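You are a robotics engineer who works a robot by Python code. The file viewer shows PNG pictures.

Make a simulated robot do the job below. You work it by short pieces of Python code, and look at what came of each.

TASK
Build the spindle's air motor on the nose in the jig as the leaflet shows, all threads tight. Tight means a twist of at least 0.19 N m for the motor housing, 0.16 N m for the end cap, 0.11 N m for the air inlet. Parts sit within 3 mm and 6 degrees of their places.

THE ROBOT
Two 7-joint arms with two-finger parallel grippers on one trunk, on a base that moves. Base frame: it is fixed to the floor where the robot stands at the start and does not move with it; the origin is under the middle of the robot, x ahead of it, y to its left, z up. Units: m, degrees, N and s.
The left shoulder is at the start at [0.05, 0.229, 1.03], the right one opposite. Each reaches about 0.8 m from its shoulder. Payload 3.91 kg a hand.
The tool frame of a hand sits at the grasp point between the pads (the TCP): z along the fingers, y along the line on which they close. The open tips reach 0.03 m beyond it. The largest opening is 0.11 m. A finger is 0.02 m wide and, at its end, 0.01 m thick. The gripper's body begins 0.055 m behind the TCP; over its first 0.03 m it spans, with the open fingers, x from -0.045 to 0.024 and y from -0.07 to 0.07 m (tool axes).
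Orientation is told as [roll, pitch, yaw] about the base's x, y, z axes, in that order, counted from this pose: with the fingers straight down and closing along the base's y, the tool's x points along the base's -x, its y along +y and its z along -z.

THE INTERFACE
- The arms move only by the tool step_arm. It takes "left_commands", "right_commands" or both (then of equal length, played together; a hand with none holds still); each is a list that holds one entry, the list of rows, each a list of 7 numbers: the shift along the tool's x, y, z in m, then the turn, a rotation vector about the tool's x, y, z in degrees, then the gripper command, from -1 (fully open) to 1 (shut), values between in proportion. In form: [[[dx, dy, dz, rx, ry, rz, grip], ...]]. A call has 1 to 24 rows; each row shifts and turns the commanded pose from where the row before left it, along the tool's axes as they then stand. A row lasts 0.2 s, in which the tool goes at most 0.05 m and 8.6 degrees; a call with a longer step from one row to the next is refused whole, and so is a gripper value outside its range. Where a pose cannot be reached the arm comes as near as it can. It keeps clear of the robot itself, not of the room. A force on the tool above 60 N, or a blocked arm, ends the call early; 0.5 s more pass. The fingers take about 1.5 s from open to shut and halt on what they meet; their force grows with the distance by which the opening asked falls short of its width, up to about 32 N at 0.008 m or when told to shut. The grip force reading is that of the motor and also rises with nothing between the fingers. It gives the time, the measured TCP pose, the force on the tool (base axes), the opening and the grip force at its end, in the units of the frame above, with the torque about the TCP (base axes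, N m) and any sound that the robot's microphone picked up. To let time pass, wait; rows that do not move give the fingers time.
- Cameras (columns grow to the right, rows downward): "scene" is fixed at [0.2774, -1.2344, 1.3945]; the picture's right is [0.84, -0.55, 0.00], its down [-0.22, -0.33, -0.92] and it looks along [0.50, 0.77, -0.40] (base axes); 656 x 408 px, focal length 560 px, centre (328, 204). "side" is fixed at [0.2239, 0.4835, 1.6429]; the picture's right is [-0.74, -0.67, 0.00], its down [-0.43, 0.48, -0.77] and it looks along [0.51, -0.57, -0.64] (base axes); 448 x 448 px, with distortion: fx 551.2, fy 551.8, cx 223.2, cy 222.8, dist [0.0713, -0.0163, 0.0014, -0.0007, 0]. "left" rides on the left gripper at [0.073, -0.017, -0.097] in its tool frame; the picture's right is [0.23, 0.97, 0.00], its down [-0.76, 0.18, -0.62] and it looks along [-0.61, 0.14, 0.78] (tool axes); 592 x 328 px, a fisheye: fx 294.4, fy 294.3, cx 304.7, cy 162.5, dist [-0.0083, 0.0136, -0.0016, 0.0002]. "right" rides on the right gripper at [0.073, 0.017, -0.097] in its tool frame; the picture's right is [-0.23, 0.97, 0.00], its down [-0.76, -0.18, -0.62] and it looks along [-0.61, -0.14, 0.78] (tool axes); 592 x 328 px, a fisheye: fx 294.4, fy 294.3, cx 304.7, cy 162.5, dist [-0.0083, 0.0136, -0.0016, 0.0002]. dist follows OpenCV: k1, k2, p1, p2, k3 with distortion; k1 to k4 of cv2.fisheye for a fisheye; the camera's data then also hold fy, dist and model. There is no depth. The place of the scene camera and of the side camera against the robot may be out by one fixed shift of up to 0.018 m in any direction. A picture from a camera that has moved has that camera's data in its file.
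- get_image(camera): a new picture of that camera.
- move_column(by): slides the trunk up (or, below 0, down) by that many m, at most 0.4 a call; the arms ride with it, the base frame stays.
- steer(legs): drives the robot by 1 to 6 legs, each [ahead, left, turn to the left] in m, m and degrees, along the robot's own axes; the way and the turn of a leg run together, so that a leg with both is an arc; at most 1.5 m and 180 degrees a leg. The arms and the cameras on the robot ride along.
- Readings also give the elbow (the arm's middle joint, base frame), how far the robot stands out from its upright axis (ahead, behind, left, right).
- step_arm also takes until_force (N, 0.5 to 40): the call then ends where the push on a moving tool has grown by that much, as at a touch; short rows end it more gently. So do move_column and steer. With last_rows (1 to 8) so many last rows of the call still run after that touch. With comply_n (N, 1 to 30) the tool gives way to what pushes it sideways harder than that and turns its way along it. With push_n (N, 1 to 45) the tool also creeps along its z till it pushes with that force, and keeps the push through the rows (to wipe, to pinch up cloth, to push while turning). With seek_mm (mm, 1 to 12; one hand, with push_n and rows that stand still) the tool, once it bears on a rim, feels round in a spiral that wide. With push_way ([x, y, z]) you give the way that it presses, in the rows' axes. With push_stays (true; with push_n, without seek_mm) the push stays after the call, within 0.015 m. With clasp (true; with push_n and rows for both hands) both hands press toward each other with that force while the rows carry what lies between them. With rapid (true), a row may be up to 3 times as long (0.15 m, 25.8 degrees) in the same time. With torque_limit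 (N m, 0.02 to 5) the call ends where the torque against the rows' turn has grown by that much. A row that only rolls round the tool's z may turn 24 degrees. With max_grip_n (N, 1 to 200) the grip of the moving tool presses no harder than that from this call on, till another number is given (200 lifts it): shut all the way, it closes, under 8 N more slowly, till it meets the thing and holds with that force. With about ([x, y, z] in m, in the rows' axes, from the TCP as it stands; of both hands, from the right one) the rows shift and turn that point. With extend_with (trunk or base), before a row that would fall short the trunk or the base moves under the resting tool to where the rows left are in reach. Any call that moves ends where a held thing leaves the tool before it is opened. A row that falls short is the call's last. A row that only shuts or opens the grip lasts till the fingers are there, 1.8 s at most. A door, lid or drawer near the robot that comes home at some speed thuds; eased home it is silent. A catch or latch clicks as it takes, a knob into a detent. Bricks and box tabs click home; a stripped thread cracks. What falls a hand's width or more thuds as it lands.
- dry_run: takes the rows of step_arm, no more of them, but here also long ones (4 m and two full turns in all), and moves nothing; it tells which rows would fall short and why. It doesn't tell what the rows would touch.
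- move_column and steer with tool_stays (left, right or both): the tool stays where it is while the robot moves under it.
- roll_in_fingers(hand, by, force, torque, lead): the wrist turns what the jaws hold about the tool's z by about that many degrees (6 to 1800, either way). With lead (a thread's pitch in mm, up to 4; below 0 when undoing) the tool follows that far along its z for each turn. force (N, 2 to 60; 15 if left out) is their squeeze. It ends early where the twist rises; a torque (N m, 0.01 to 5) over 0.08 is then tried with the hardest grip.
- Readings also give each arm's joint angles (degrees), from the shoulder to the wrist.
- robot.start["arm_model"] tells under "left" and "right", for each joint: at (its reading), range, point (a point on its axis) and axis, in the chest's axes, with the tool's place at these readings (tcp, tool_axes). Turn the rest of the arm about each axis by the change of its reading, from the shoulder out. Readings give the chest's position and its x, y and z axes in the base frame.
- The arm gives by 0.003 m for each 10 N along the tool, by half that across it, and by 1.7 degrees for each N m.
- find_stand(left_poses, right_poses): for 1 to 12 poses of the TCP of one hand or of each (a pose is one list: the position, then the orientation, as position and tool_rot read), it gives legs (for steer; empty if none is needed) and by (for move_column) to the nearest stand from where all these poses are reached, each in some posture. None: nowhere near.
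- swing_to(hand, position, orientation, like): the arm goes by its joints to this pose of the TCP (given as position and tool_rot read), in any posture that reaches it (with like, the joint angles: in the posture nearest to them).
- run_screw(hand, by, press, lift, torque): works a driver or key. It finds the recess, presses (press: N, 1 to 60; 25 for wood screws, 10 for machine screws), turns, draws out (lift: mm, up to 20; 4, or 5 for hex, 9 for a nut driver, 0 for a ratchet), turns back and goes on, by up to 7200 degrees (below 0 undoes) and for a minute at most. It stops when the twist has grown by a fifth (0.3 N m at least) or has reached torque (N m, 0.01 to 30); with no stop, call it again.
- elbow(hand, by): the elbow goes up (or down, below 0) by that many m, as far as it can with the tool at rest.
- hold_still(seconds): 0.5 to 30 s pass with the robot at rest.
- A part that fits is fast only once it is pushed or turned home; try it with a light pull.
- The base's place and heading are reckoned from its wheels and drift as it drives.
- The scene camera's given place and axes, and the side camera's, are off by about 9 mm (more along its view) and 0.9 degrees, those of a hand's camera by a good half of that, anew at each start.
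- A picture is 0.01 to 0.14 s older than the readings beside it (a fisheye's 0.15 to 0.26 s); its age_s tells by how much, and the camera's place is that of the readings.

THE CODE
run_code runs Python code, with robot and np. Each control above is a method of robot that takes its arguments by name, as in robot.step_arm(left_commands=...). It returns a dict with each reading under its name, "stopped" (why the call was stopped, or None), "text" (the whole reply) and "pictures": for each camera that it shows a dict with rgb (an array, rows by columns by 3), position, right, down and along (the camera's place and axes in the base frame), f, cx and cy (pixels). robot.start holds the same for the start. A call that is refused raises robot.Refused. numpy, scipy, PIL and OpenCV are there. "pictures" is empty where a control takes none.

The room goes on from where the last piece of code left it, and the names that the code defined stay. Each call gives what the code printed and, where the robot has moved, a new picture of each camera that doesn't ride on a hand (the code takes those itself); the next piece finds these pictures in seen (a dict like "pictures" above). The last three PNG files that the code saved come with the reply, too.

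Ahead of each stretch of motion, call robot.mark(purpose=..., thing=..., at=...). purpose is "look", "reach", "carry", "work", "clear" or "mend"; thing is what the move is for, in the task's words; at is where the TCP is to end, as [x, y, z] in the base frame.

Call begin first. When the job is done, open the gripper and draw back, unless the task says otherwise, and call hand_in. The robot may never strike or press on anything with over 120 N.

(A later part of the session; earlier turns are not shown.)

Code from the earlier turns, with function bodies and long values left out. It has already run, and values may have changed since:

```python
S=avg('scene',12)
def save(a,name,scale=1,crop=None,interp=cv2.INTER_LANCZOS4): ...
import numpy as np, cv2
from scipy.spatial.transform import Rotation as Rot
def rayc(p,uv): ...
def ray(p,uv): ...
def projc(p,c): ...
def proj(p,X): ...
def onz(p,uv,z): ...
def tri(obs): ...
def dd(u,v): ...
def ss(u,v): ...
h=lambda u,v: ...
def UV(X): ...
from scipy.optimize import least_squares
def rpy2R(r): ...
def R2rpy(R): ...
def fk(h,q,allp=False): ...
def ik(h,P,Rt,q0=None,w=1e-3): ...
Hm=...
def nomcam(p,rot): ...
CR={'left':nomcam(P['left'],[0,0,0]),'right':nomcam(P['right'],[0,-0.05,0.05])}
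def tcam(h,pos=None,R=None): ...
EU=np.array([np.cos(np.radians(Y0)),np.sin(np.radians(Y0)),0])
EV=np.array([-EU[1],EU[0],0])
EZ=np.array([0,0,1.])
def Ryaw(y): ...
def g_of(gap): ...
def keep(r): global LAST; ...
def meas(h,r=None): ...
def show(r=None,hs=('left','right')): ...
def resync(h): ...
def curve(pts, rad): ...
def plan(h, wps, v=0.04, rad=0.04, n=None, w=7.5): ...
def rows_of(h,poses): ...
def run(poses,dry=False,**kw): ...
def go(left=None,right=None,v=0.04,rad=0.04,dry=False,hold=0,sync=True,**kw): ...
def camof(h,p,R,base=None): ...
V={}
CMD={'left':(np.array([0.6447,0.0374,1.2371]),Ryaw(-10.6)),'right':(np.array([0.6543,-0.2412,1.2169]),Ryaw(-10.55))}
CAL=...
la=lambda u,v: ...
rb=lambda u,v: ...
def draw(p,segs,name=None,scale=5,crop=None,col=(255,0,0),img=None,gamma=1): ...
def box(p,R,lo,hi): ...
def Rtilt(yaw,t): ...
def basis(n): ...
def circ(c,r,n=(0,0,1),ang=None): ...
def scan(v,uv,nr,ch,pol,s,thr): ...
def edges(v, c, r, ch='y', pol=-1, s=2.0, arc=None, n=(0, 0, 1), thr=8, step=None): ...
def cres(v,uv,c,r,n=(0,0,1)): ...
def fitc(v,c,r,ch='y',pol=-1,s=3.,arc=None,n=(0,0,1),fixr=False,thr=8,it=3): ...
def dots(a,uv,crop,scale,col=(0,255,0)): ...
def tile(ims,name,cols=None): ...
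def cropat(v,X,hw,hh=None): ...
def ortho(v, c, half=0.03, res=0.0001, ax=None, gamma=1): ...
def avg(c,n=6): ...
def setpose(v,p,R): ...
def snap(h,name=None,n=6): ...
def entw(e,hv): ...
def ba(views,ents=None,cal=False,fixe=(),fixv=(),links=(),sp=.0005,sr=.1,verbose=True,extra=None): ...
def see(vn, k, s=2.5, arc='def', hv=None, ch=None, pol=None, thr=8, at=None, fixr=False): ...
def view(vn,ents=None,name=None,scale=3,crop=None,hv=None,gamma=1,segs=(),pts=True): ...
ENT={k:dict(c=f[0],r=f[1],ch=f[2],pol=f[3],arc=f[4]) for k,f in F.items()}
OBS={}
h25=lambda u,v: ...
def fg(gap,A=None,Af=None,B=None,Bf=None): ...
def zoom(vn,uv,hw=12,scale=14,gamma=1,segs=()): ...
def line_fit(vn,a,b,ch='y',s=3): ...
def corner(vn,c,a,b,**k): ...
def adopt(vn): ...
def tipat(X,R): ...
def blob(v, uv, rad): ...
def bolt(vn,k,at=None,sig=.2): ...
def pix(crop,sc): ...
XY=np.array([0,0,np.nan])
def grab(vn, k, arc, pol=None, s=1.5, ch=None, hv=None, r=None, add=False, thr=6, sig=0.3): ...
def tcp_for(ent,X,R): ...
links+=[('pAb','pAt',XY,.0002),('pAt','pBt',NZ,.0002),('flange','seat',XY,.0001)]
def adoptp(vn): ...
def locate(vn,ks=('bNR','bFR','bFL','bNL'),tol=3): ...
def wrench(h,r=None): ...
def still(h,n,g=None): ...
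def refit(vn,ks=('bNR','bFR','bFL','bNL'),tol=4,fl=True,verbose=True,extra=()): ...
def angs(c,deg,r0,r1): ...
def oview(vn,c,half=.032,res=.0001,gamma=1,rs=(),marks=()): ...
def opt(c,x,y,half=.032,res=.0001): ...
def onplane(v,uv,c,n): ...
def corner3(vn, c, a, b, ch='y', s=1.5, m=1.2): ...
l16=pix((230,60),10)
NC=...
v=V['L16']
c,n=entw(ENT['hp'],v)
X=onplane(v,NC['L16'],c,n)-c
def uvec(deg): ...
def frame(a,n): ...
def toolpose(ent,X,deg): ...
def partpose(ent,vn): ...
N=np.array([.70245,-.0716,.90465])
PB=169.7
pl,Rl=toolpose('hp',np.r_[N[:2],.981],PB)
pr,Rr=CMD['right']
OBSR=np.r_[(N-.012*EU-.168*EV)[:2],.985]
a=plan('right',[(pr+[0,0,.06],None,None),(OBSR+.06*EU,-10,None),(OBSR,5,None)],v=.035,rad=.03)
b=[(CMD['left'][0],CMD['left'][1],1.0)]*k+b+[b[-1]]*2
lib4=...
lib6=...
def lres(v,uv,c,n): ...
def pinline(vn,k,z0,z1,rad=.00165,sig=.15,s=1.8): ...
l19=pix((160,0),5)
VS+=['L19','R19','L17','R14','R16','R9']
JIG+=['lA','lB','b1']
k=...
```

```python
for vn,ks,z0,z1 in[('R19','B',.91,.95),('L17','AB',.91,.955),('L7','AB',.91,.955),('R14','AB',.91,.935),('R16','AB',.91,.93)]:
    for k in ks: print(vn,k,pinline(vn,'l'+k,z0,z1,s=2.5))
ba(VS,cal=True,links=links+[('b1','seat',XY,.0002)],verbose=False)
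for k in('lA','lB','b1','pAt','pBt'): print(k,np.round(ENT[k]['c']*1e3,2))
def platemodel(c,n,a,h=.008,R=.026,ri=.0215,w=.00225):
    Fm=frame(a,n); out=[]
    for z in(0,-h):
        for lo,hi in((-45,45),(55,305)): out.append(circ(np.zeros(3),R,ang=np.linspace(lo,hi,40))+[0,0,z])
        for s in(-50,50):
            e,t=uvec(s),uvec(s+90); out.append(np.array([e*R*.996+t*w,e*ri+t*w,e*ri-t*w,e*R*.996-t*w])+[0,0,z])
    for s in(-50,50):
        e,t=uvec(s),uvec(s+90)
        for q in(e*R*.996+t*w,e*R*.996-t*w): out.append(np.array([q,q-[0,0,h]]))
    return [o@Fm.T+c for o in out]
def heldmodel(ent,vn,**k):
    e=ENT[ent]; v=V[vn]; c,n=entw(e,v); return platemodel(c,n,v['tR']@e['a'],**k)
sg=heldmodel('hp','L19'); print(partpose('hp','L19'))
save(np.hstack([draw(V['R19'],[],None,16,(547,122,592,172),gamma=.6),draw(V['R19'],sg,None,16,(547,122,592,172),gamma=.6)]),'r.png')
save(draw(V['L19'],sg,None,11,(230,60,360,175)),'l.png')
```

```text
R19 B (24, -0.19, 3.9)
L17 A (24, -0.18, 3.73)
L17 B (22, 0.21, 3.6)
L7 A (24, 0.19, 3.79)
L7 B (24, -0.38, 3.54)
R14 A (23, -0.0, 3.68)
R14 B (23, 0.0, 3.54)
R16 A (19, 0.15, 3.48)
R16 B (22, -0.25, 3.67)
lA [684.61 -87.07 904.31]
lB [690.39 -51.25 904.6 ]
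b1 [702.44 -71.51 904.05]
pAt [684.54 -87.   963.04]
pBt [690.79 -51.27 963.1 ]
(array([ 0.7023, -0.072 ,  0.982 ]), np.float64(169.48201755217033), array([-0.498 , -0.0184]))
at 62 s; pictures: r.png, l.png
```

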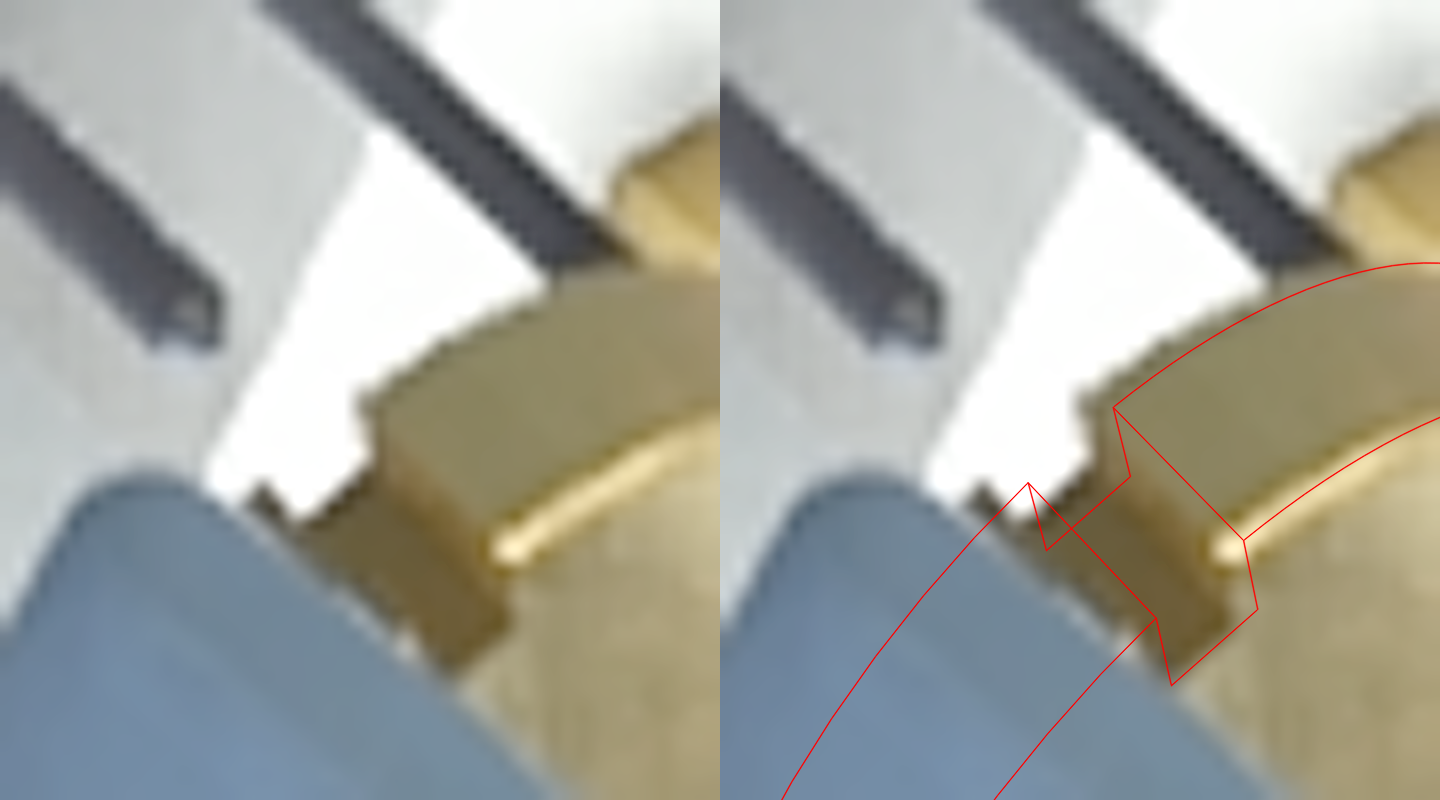

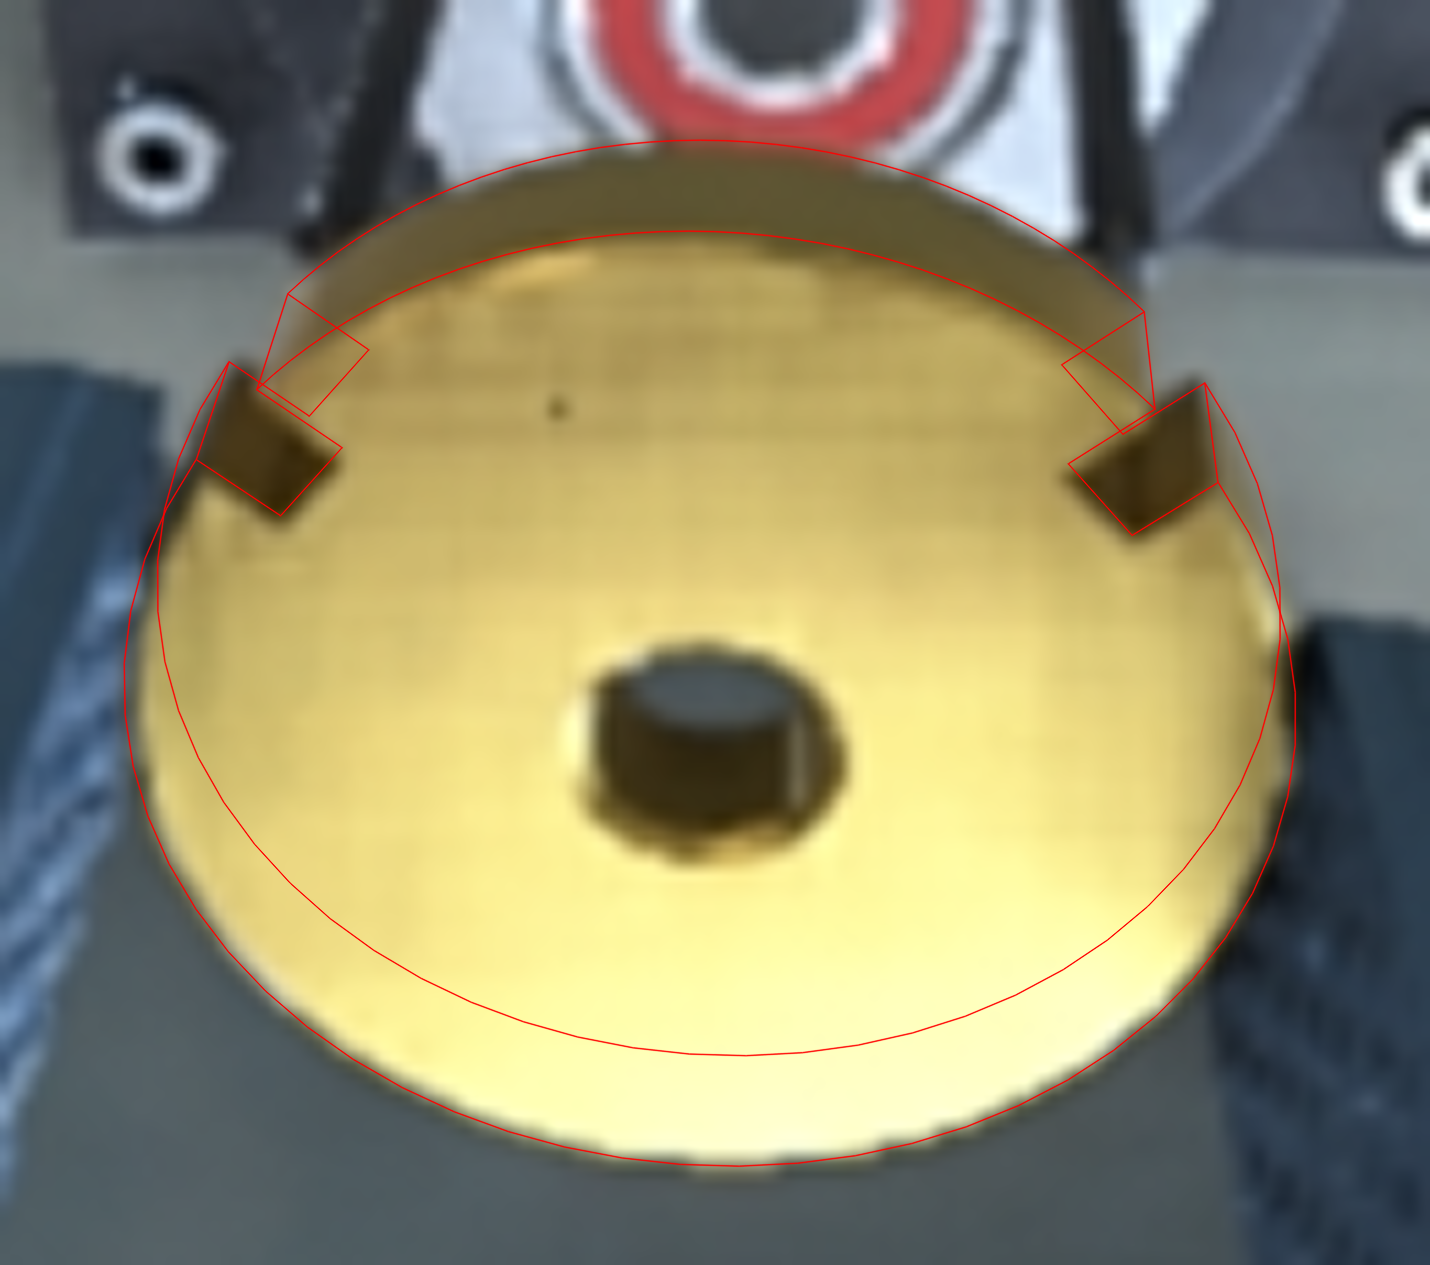

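```python
def npt(s,side,z,rad,w): return uvec(s)*rad+uvec(s+90)*w*side+[0,0,z]
def rigid(ent,hv,pts,par0,psig,edges_=(),tsig=.6,verbose=True):
    # pts: (view, function of the parameters -> point in the part's frame, uv, sigma); edges_: (view, function -> (centre, radius), uv, sigma)
    e=ENT[ent]; F0=frame(e['a'],e['n']); c0=e['c'].copy(); keys=list(par0); H=V[hv]
    def un(x):
        return c0+x[:3]*1e-3,F0@Rot.from_rotvec(x[3:6],degrees=True).as_matrix(),{k:par0[k]+x[6+i]*1e-3 for i,k in enumerate(keys)}
    def f(x):
        c,Fm,pa=un(x); r=[x[3:5]/tsig,x[6:]*1e-3/np.array([psig[k] for k in keys]),x[:3]/5]
        W=lambda q,vn:(lambda h_:h_['tp']+h_['tR']@(c+Fm@q))(V[vn] if V[vn]['hand']==e['hand'] else H)
        for vn,fn,uv,s in pts: r.append((proj(V[vn],W(fn(pa),vn))-uv)/s)
        for vn,fn,uv,s in edges_:
            q,rad=fn(pa); h_=V[vn] if V[vn]['hand']==e['hand'] else H; r.append(cres(V[vn],uv,W(np.array(q),vn),rad,h_['tR']@Fm[:,2])/s/np.sqrt(len(uv)/4))
        return np.concatenate(r)
    s=least_squares(f,np.zeros(6+len(keys))); c,Fm,pa=un(s.x); e['c'],e['a'],e['n']=c,Fm[:,0],Fm[:,2]
    if verbose: print('c',np.round(c*1e3,2),'dx',np.round(s.x,2),'sd',np.round(np.sqrt(np.diag(np.linalg.inv(s.jac.T@s.jac))),2),{k:round(v_*1e3,2) for k,v_ in pa.items()},'\n res',np.round(s.fun[5+len(keys):5+len(keys)+2*len(pts)],1))
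    return pa
r19=pix((547,122),16); l11=pix((230,60),11)
NC['L19']=[corner3('L19',l11(342,462),l11(281,522),l11(262,400)),corner3('L19',l11(281,522),l11(342,462),l11(205,470)),corner3('L19',l11(1063,476),l11(1134,544),l11(1148,420)),corner3('L19',l11(1134,544),l11(1063,476),l11(1205,495))]
cs=[(50,-1),(50,1),(-50,1),(-50,-1)]
pts=[('L19',(lambda p,s=s,d=d:npt(s,d,0,p['ri'],p['w'])),uv,.25) for (s,d),uv in zip(cs,NC['L19'])]
pts+=[('R19',lambda p:npt(50,-1,0,p['ri'],p['w']),r19(512,620),.4),('R19',lambda p:npt(50,1,0,p['ri'],p['w']),r19(452,682),.4),('R19',lambda p:npt(50,-1,-p['h'],p['ri'],p['w']),r19(377,460),.4),('R19',lambda p:npt(50,1,-p['h'],p['ri'],p['w']),r19(298,524),.4)]
v=V['L19']; c,n=entw(ENT['hp'],v)
far=edges(v,c,.0255,'R',-1,1.5,[(105,255)],n); near=edges(v,c-.0075*n,.0257,'b',1,2,[(-35,35)],n)
c,n=entw(ENT['hp'],V['L16']); near=edges(V['L16'],c-.0075*n,.0257,'b',1,2,[(-25,35)],n)
ed=[('L19',lambda p:((0,0,-.0002),p['R']-.0002),far,.3),('L16',lambda p:((0,0,-p['h']+.0005),p['R']),near,.3)]
PP=rigid('hp','L19',pts,dict(ri=.0215,w=.00225,h=.008,R=.026),dict(ri=.001,w=.0005,h=.0005,R=.0002),ed)
sg=heldmodel('hp','L19',**PP); print(partpose('hp','L19'))
save(np.hstack([draw(V['R19'],sg,None,16,(547,122,592,172),gamma=.6),draw(V['L19'],sg,None,8,(230,65,360,165))]),'r.png')
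```

```text
c [-1.04  0.05 24.42] dx [-0.68  0.09  0.4  -0.11 -0.82 -0.17  0.03 -0.03  1.48  0.03] sd [0.11 0.07 0.19 0.32 0.29 0.26 0.07 0.06 0.19 0.11] {'ri': np.float64(21.53), 'w': np.float64(2.22), 'h': np.float64(9.48), 'R': np.float64(26.03)} 
 res [-0.7 -1.6  1.  -1.   1.6 -0.3 -1.9 -0.1  2.1  0.3 -1.9  2.2  0.1  0.4 -0.5  1.5]
(array([ 0.703 , -0.0722,  0.9817]), np.float64(169.30799077757013), array([ 0.2893, -0.2797]))
at 62 s; pictures: r.png
```

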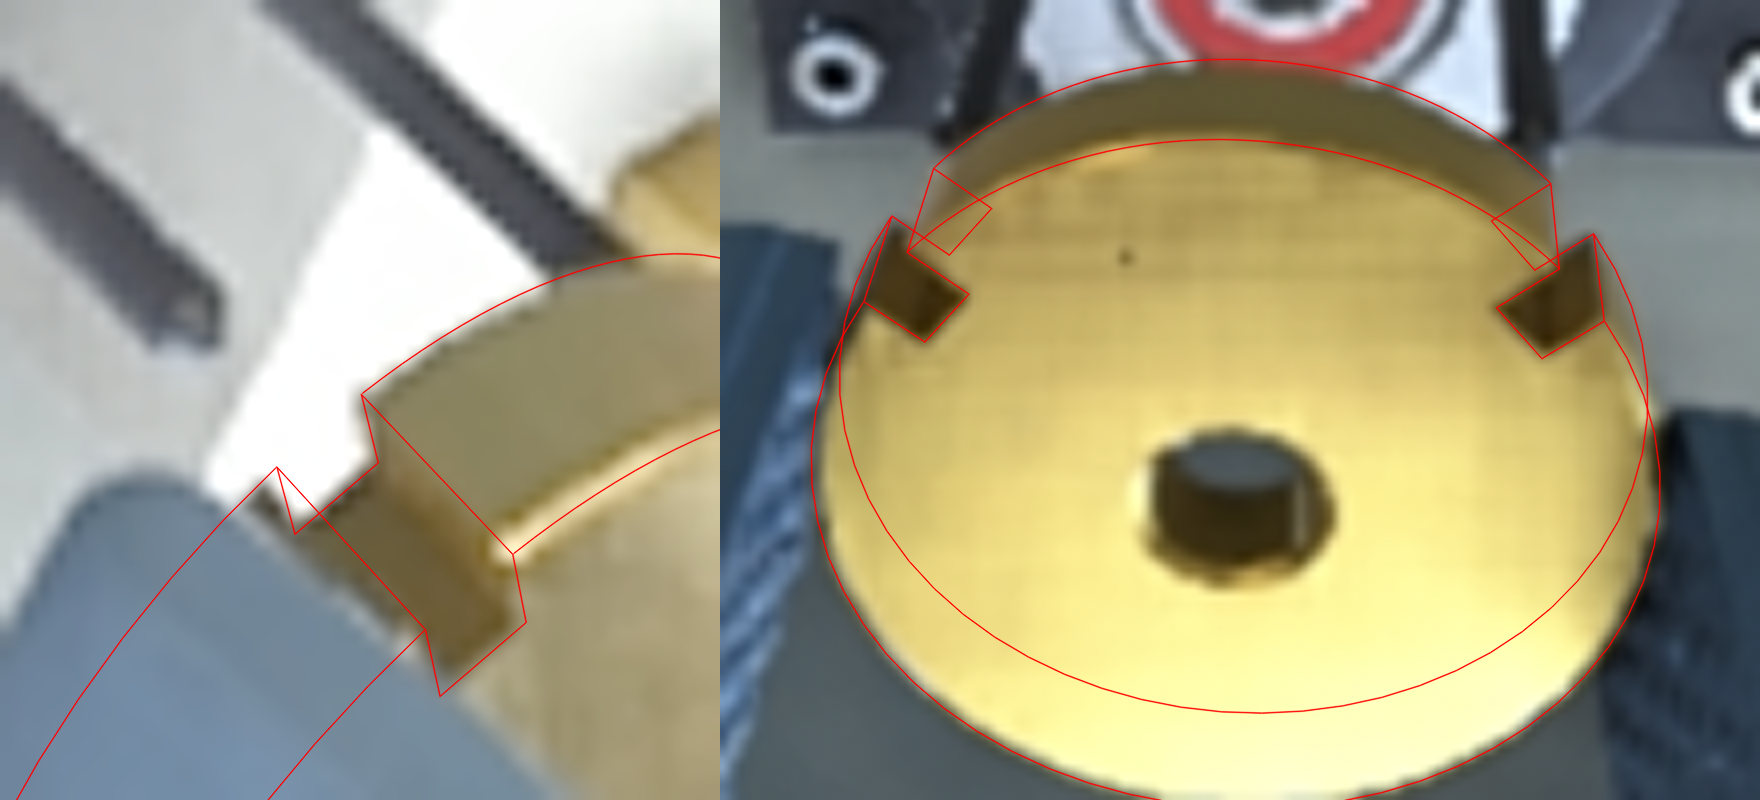

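```python
N=np.array([.70245,-.07155,.90445]); PB=170.4
def aim(ent,vn,X,deg):
    # commanded pose that brings the held part to X, deg, given where it is seen now
    v=V[vn]; h=v['hand']; p,R=toolpose(ent,X,deg); CMD[h]=(v['tp'].copy(),v['tR'].copy()); return p,R
pl,Rl=aim('hp','L19',np.r_[N[:2],.9745],PB)
r=go(left=[(pl+[0,0,.003],Rl,None),(pl,None,None)],v=.003,rad=.001,hold=2); show(hs=['left'])
snap('left','L20'); snap('right','R20')
def jigfit(vn,bolts=('bNR','bFR','bFL','bNL'),fl='def',b1=None,pins={},verbose=True):
    locate(vn,bolts,4); ba([vn],ents=[],fixe=JIG,verbose=False)
    if fl is not None: see(vn,'flange',s=1.5,fixr=True,arc=fl)
    if b1 is not None: see(vn,'b1',s=1.5,fixr=True,arc=b1)
    for k,z in pins.items(): pinline(vn,'l'+k,*z)
    ba([vn],ents=[],fixe=JIG,verbose=verbose)
jigfit('L20',b1=[(-100,100)],pins={'A':(.91,.95),'B':(.91,.95)}); jigfit('R20',('bNR','bFR','bNL'),None,'def',{'A':(.91,.955),'B':(.91,.945)})
print(partpose('hp','L20'))
sg=heldmodel('hp','L20',**PP)+[circ(np.r_[ENT[k]['c'][:2],.962],.0018) for k in('lA','lB')]
save(np.hstack([draw(V['R20'],[],None,16,(540,115,585,165),gamma=.6),draw(V['R20'],sg,None,16,(540,115,585,165),gamma=.6)]),'r.png')
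save(np.vstack([draw(V['L20'],s_,None,11,(230,55,360,120)) for s_ in([],sg)]),'l.png')
```

```text
t 63.1 stopped: None {"left joints allow a turn about the tool's z of": [240.0, -100.0]}
  left [ 0.6987 -0.0701  0.998 ] [-0.4, -6.9, -21.3] err mm [-0.1 -0.2 -0.6] deg [0.18 0.06 0.02] F [-0.1, 0.3, -1.2] T [-0.01, 0.0, 0.03] gap 0.0512 12.4 q [ 112   22 -103  109  101  -77   74] {'left_mean force': [-0.14, -0.02, -1.46]}
resid {}
  view L20 [-0.11  0.42  0.09] [-0.05  0.03  0.03] vs cmd [-0.04  0.42 -0.52] [0.11 0.13 0.15]
resid {}
  view R20 [ 0.74  0.02 -0.31] [-0.02  0.   -0.09] vs cmd [-0.23  0.05  0.42] [ 0.03  0.18 -0.31]
(array([ 0.7024, -0.0711,  0.974 ]), np.float64(170.54709959186226), array([ 0.128 , -0.1115]))
at 63 s; pictures: scene, side, r.png, l.png
```

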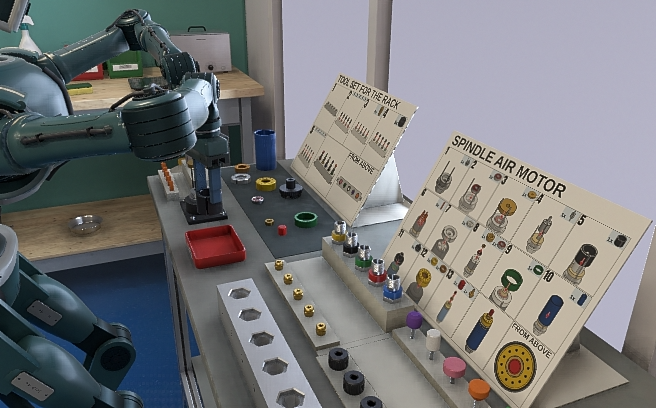

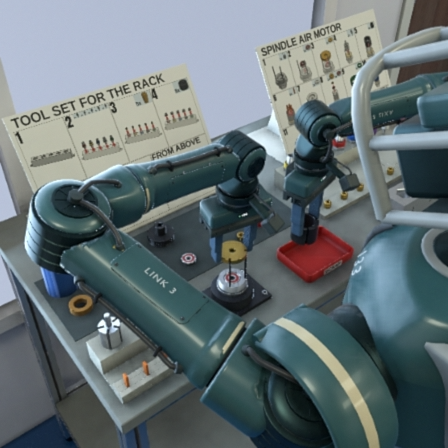

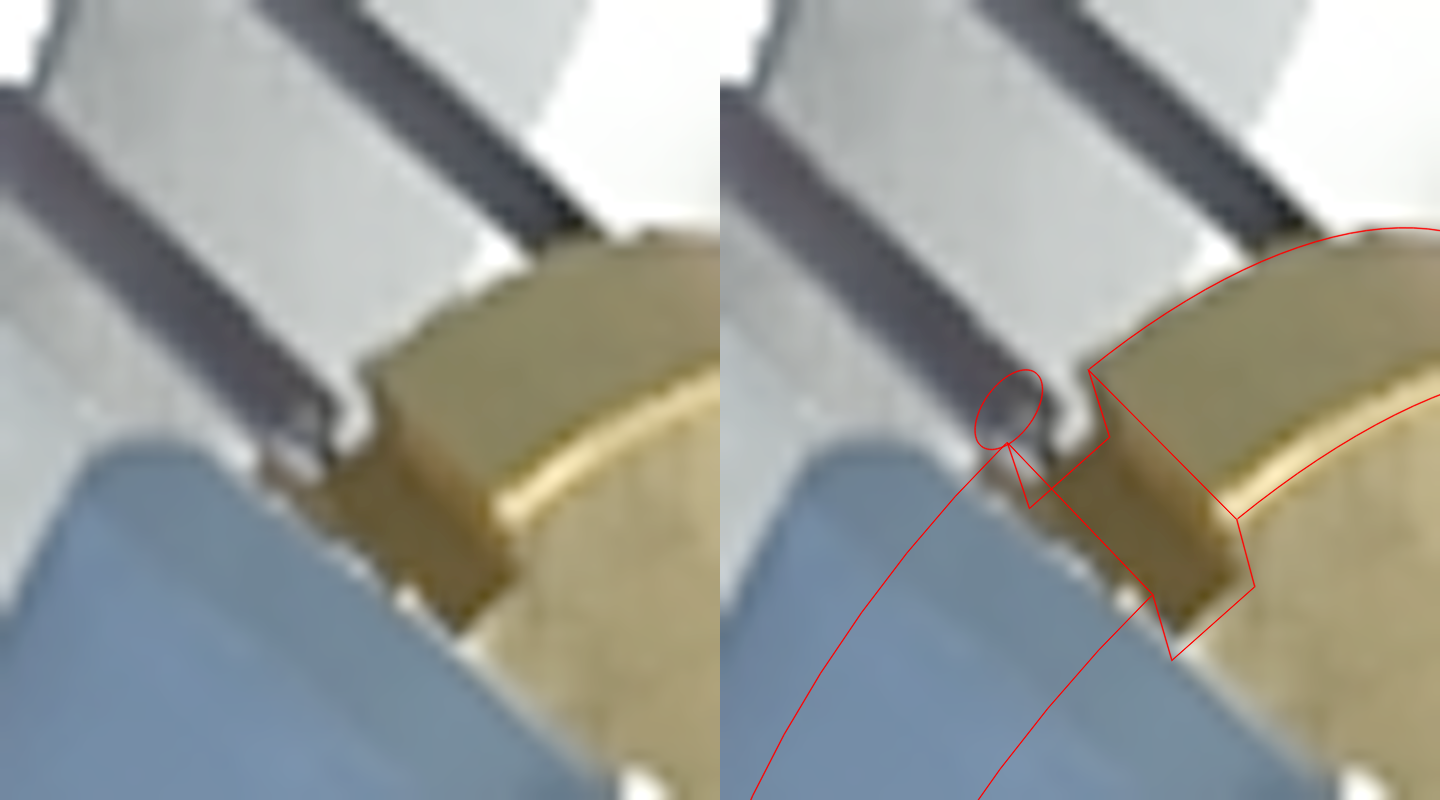

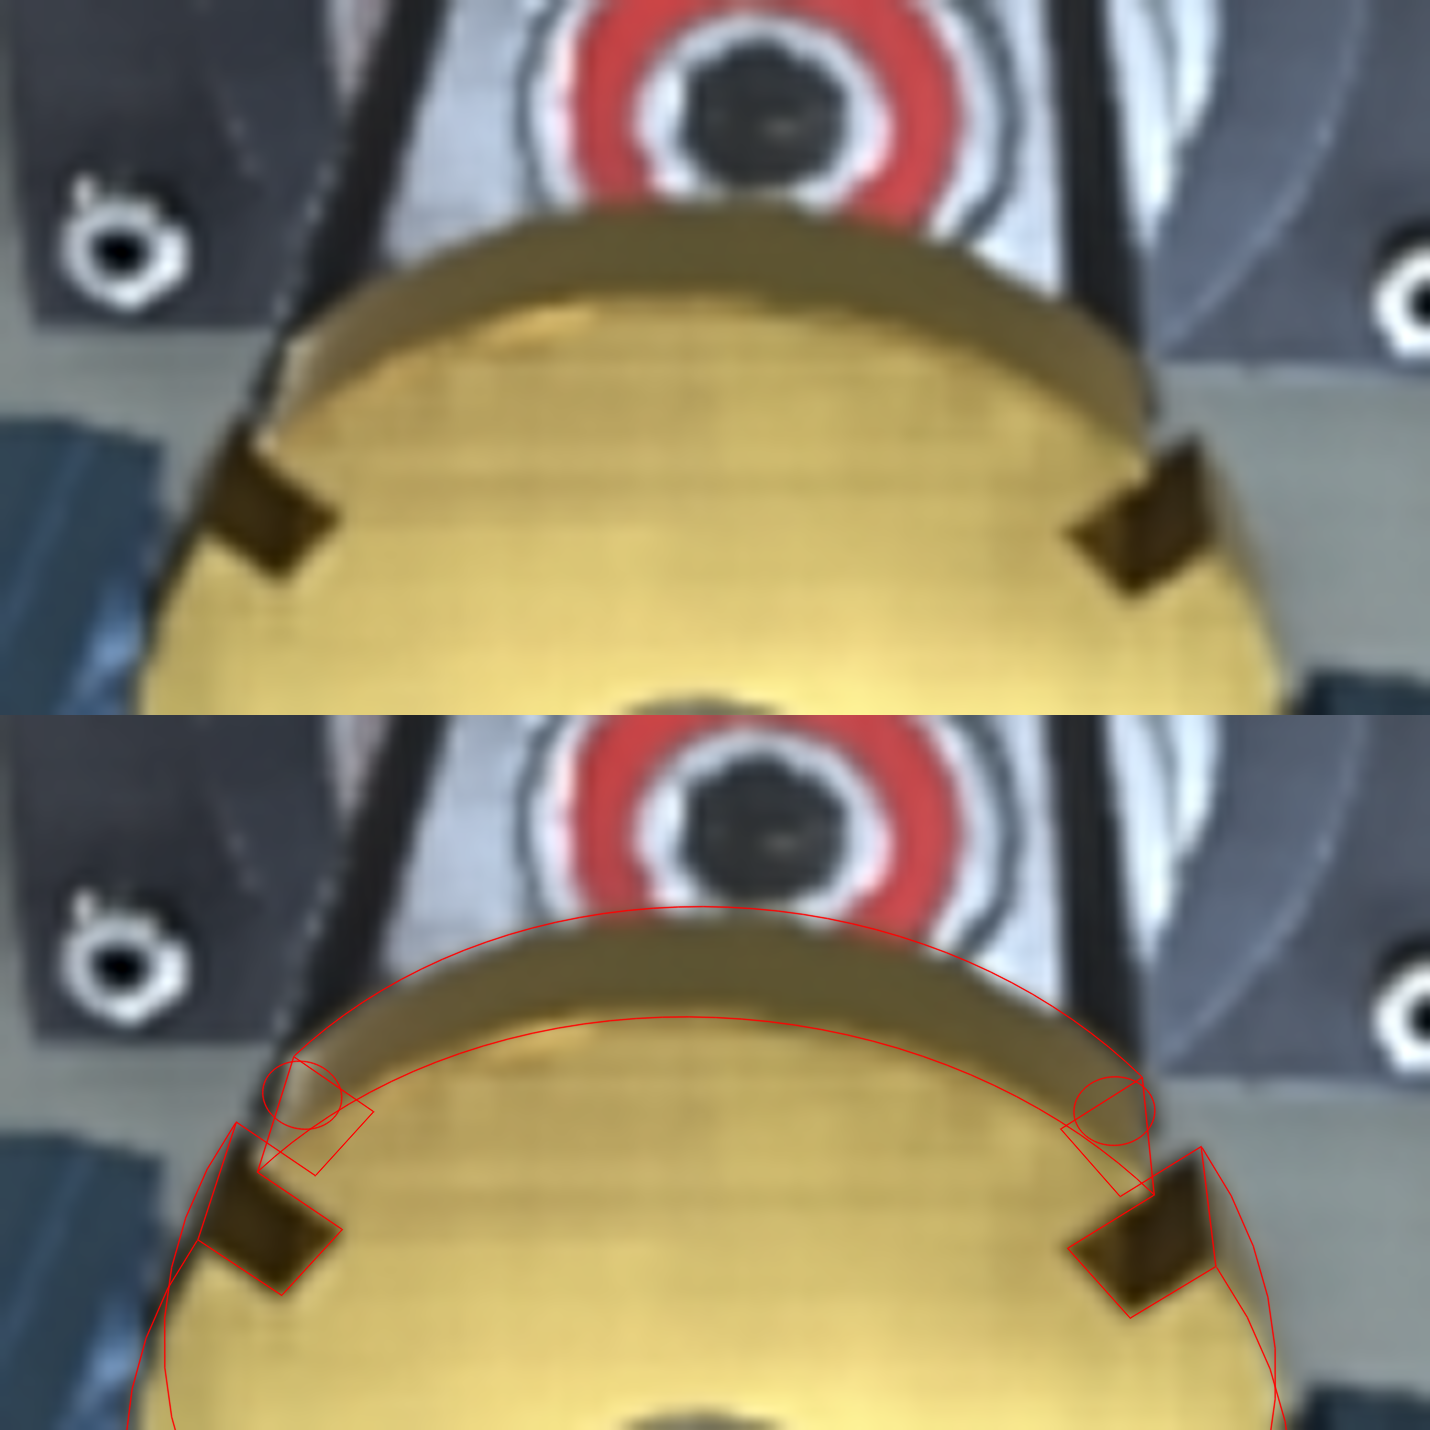

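```python
pl,Rl=aim('hp','L20',np.r_[N[:2],.974],PB); Rl=CMD['left'][1]
zs=[.0007,.0017,.003,.005,.008,.012,.017,.022,.027,.032,.037,.042,.047,.051,.055,.0575,.0595,.061,.0625]
robot.mark(purpose="carry",thing="front plate",at=list(map(float,pl-[0,0,.06])))
r=run({'left':[(pl-[0,0,z],Rl,1.0) for z in zs]},until_force=4); show(hs=['left'])
snap('left','L21'); snap('right','R21')
jigfit('L21',('bNR','bNL')); print(partpose('hp','L21'))
sg=heldmodel('hp','L21',**PP)
save(view('L21',None,None,5,(160,0,440,190),segs=sg),'l.png'); save(draw(V['R21'],[],None,8,(440,50,592,180)),'r.png')
```

```text
t 67.3 stopped: stopped in row 19 (left hand): the force on the tool changed by as much as was asked; the commanded pose now lies on the row's line, as far along as the tool got {"left joints allow a turn about the tool's z of": [240.0, -120.0], 'stopped in row 19 (left hand)': "the force on the tool changed by as much as was asked; the commanded pose now lies on the row's line, as far along as the tool got"}
  left [ 0.6986 -0.0709  0.9393] [-0.4, -6.9, -21.3] err mm [-0.2 -1.   3.7] deg [ 0.07 -0.07 -0.13] F [0.2, 0.2, 1.4] T [0.01, -0.04, 0.04] gap 0.0512 12.4 q [ 107   21 -108  110   94  -72   77] {}
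resid {}
  view L21 [ 0.04  0.4  -0.67] [ 0.01 -0.    0.03] vs cmd [-0.04 -0.63  3.23] [ 0.04 -0.04 -0.01]
(array([ 0.7024, -0.0721,  0.9147]), np.float64(170.5357128132658), array([ 0.0917, -0.1499]))
at 67 s; pictures: scene, side, l.png, r.png
```

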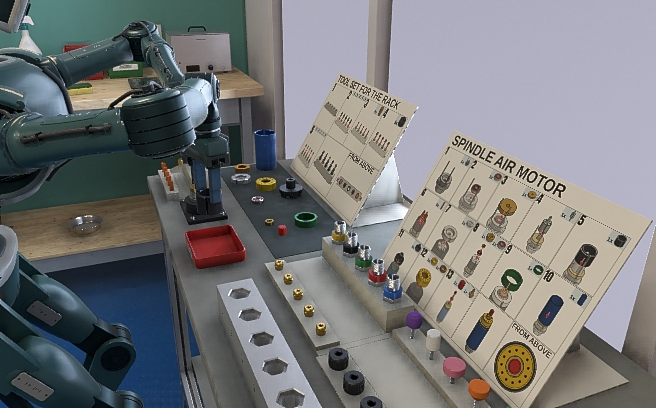

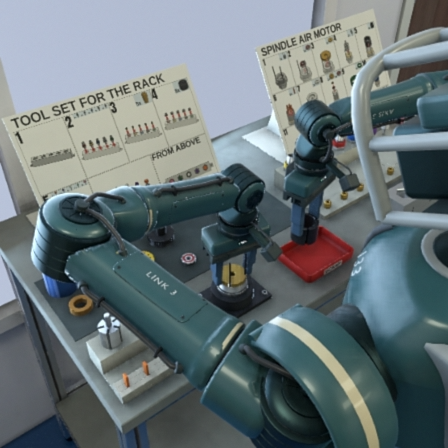

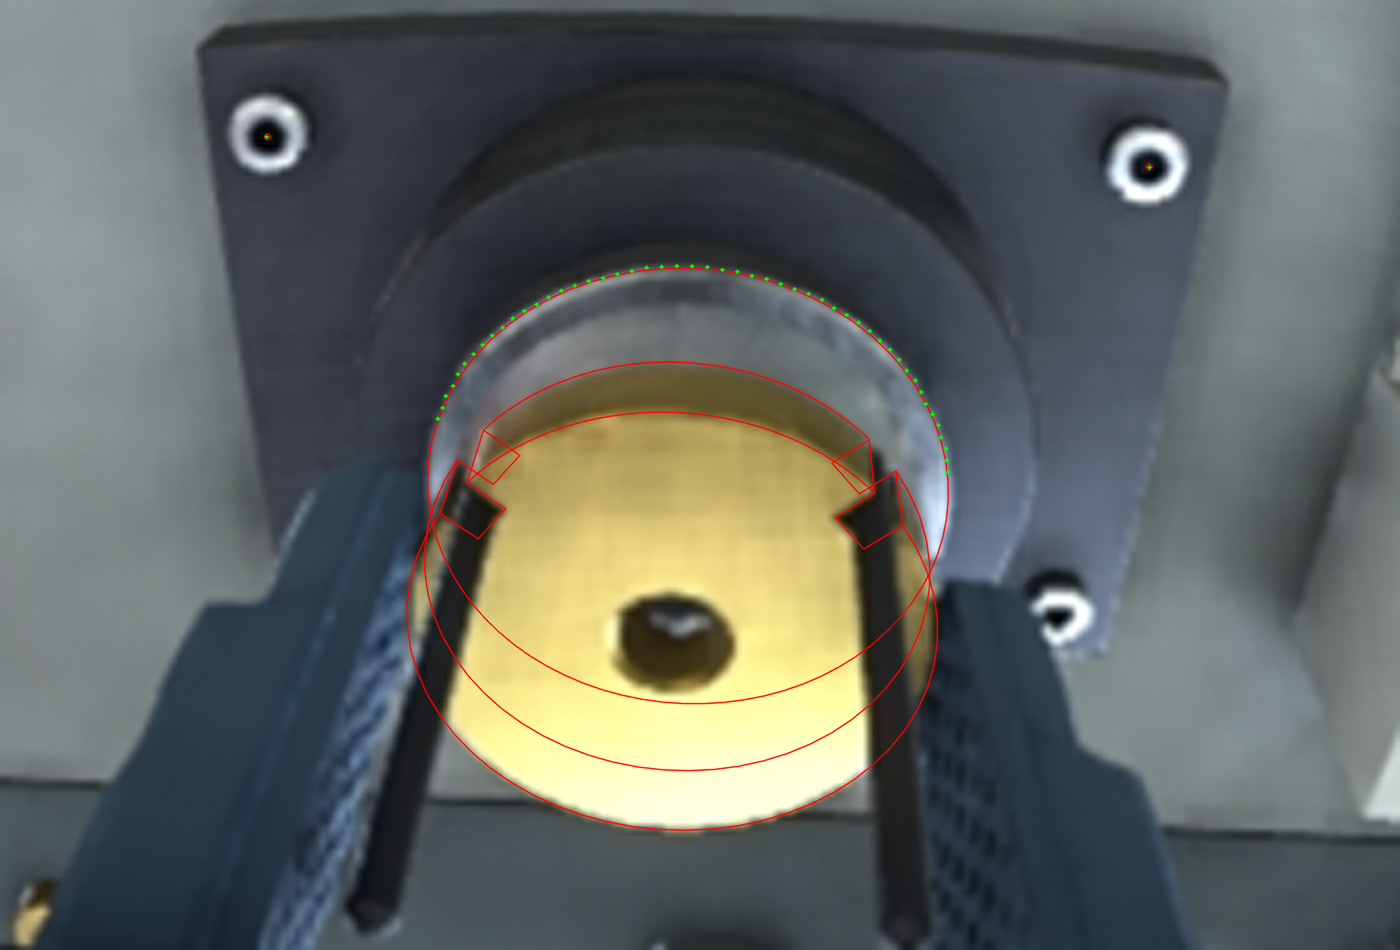

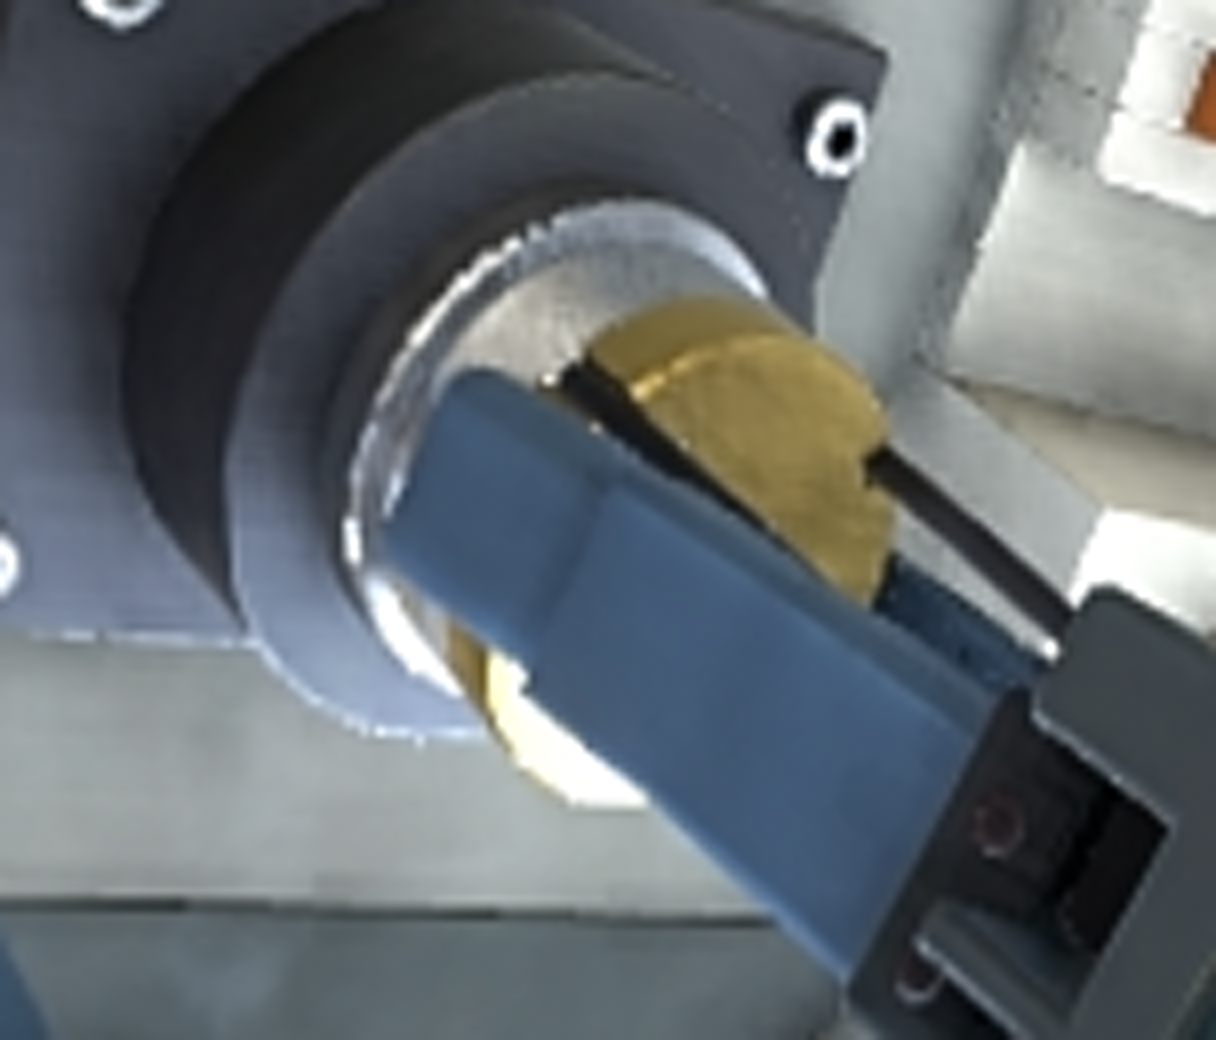

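```python
a=cv2.warpPerspective(S['f32'],np.diag([3,3,1.])@Hm,(4500,3300),flags=cv2.INTER_LANCZOS4)
save(np.hstack([a[1450:2250,350:800],a[1450:2250,1150:1700],a[500:1300,2900:3350]]),'c.png')
ims=[draw(V['L16'],[],None,7,(355,72,445,182)),draw(V['L2'],[],None,11,(398,22,458,92)),draw(V['L3'],[],None,9,(478,140,548,225))]
save(np.hstack([i[:760] for i in ims]),'a.png')
save(np.vstack([draw(V['L16'],[],None,9,(330,0,480,45)),draw(V['L1'],[],None,11,(290,10,413,65))[:,:1350]]),'b.png')
```

```text
at 67 s; pictures: c.png, a.png, b.png
```

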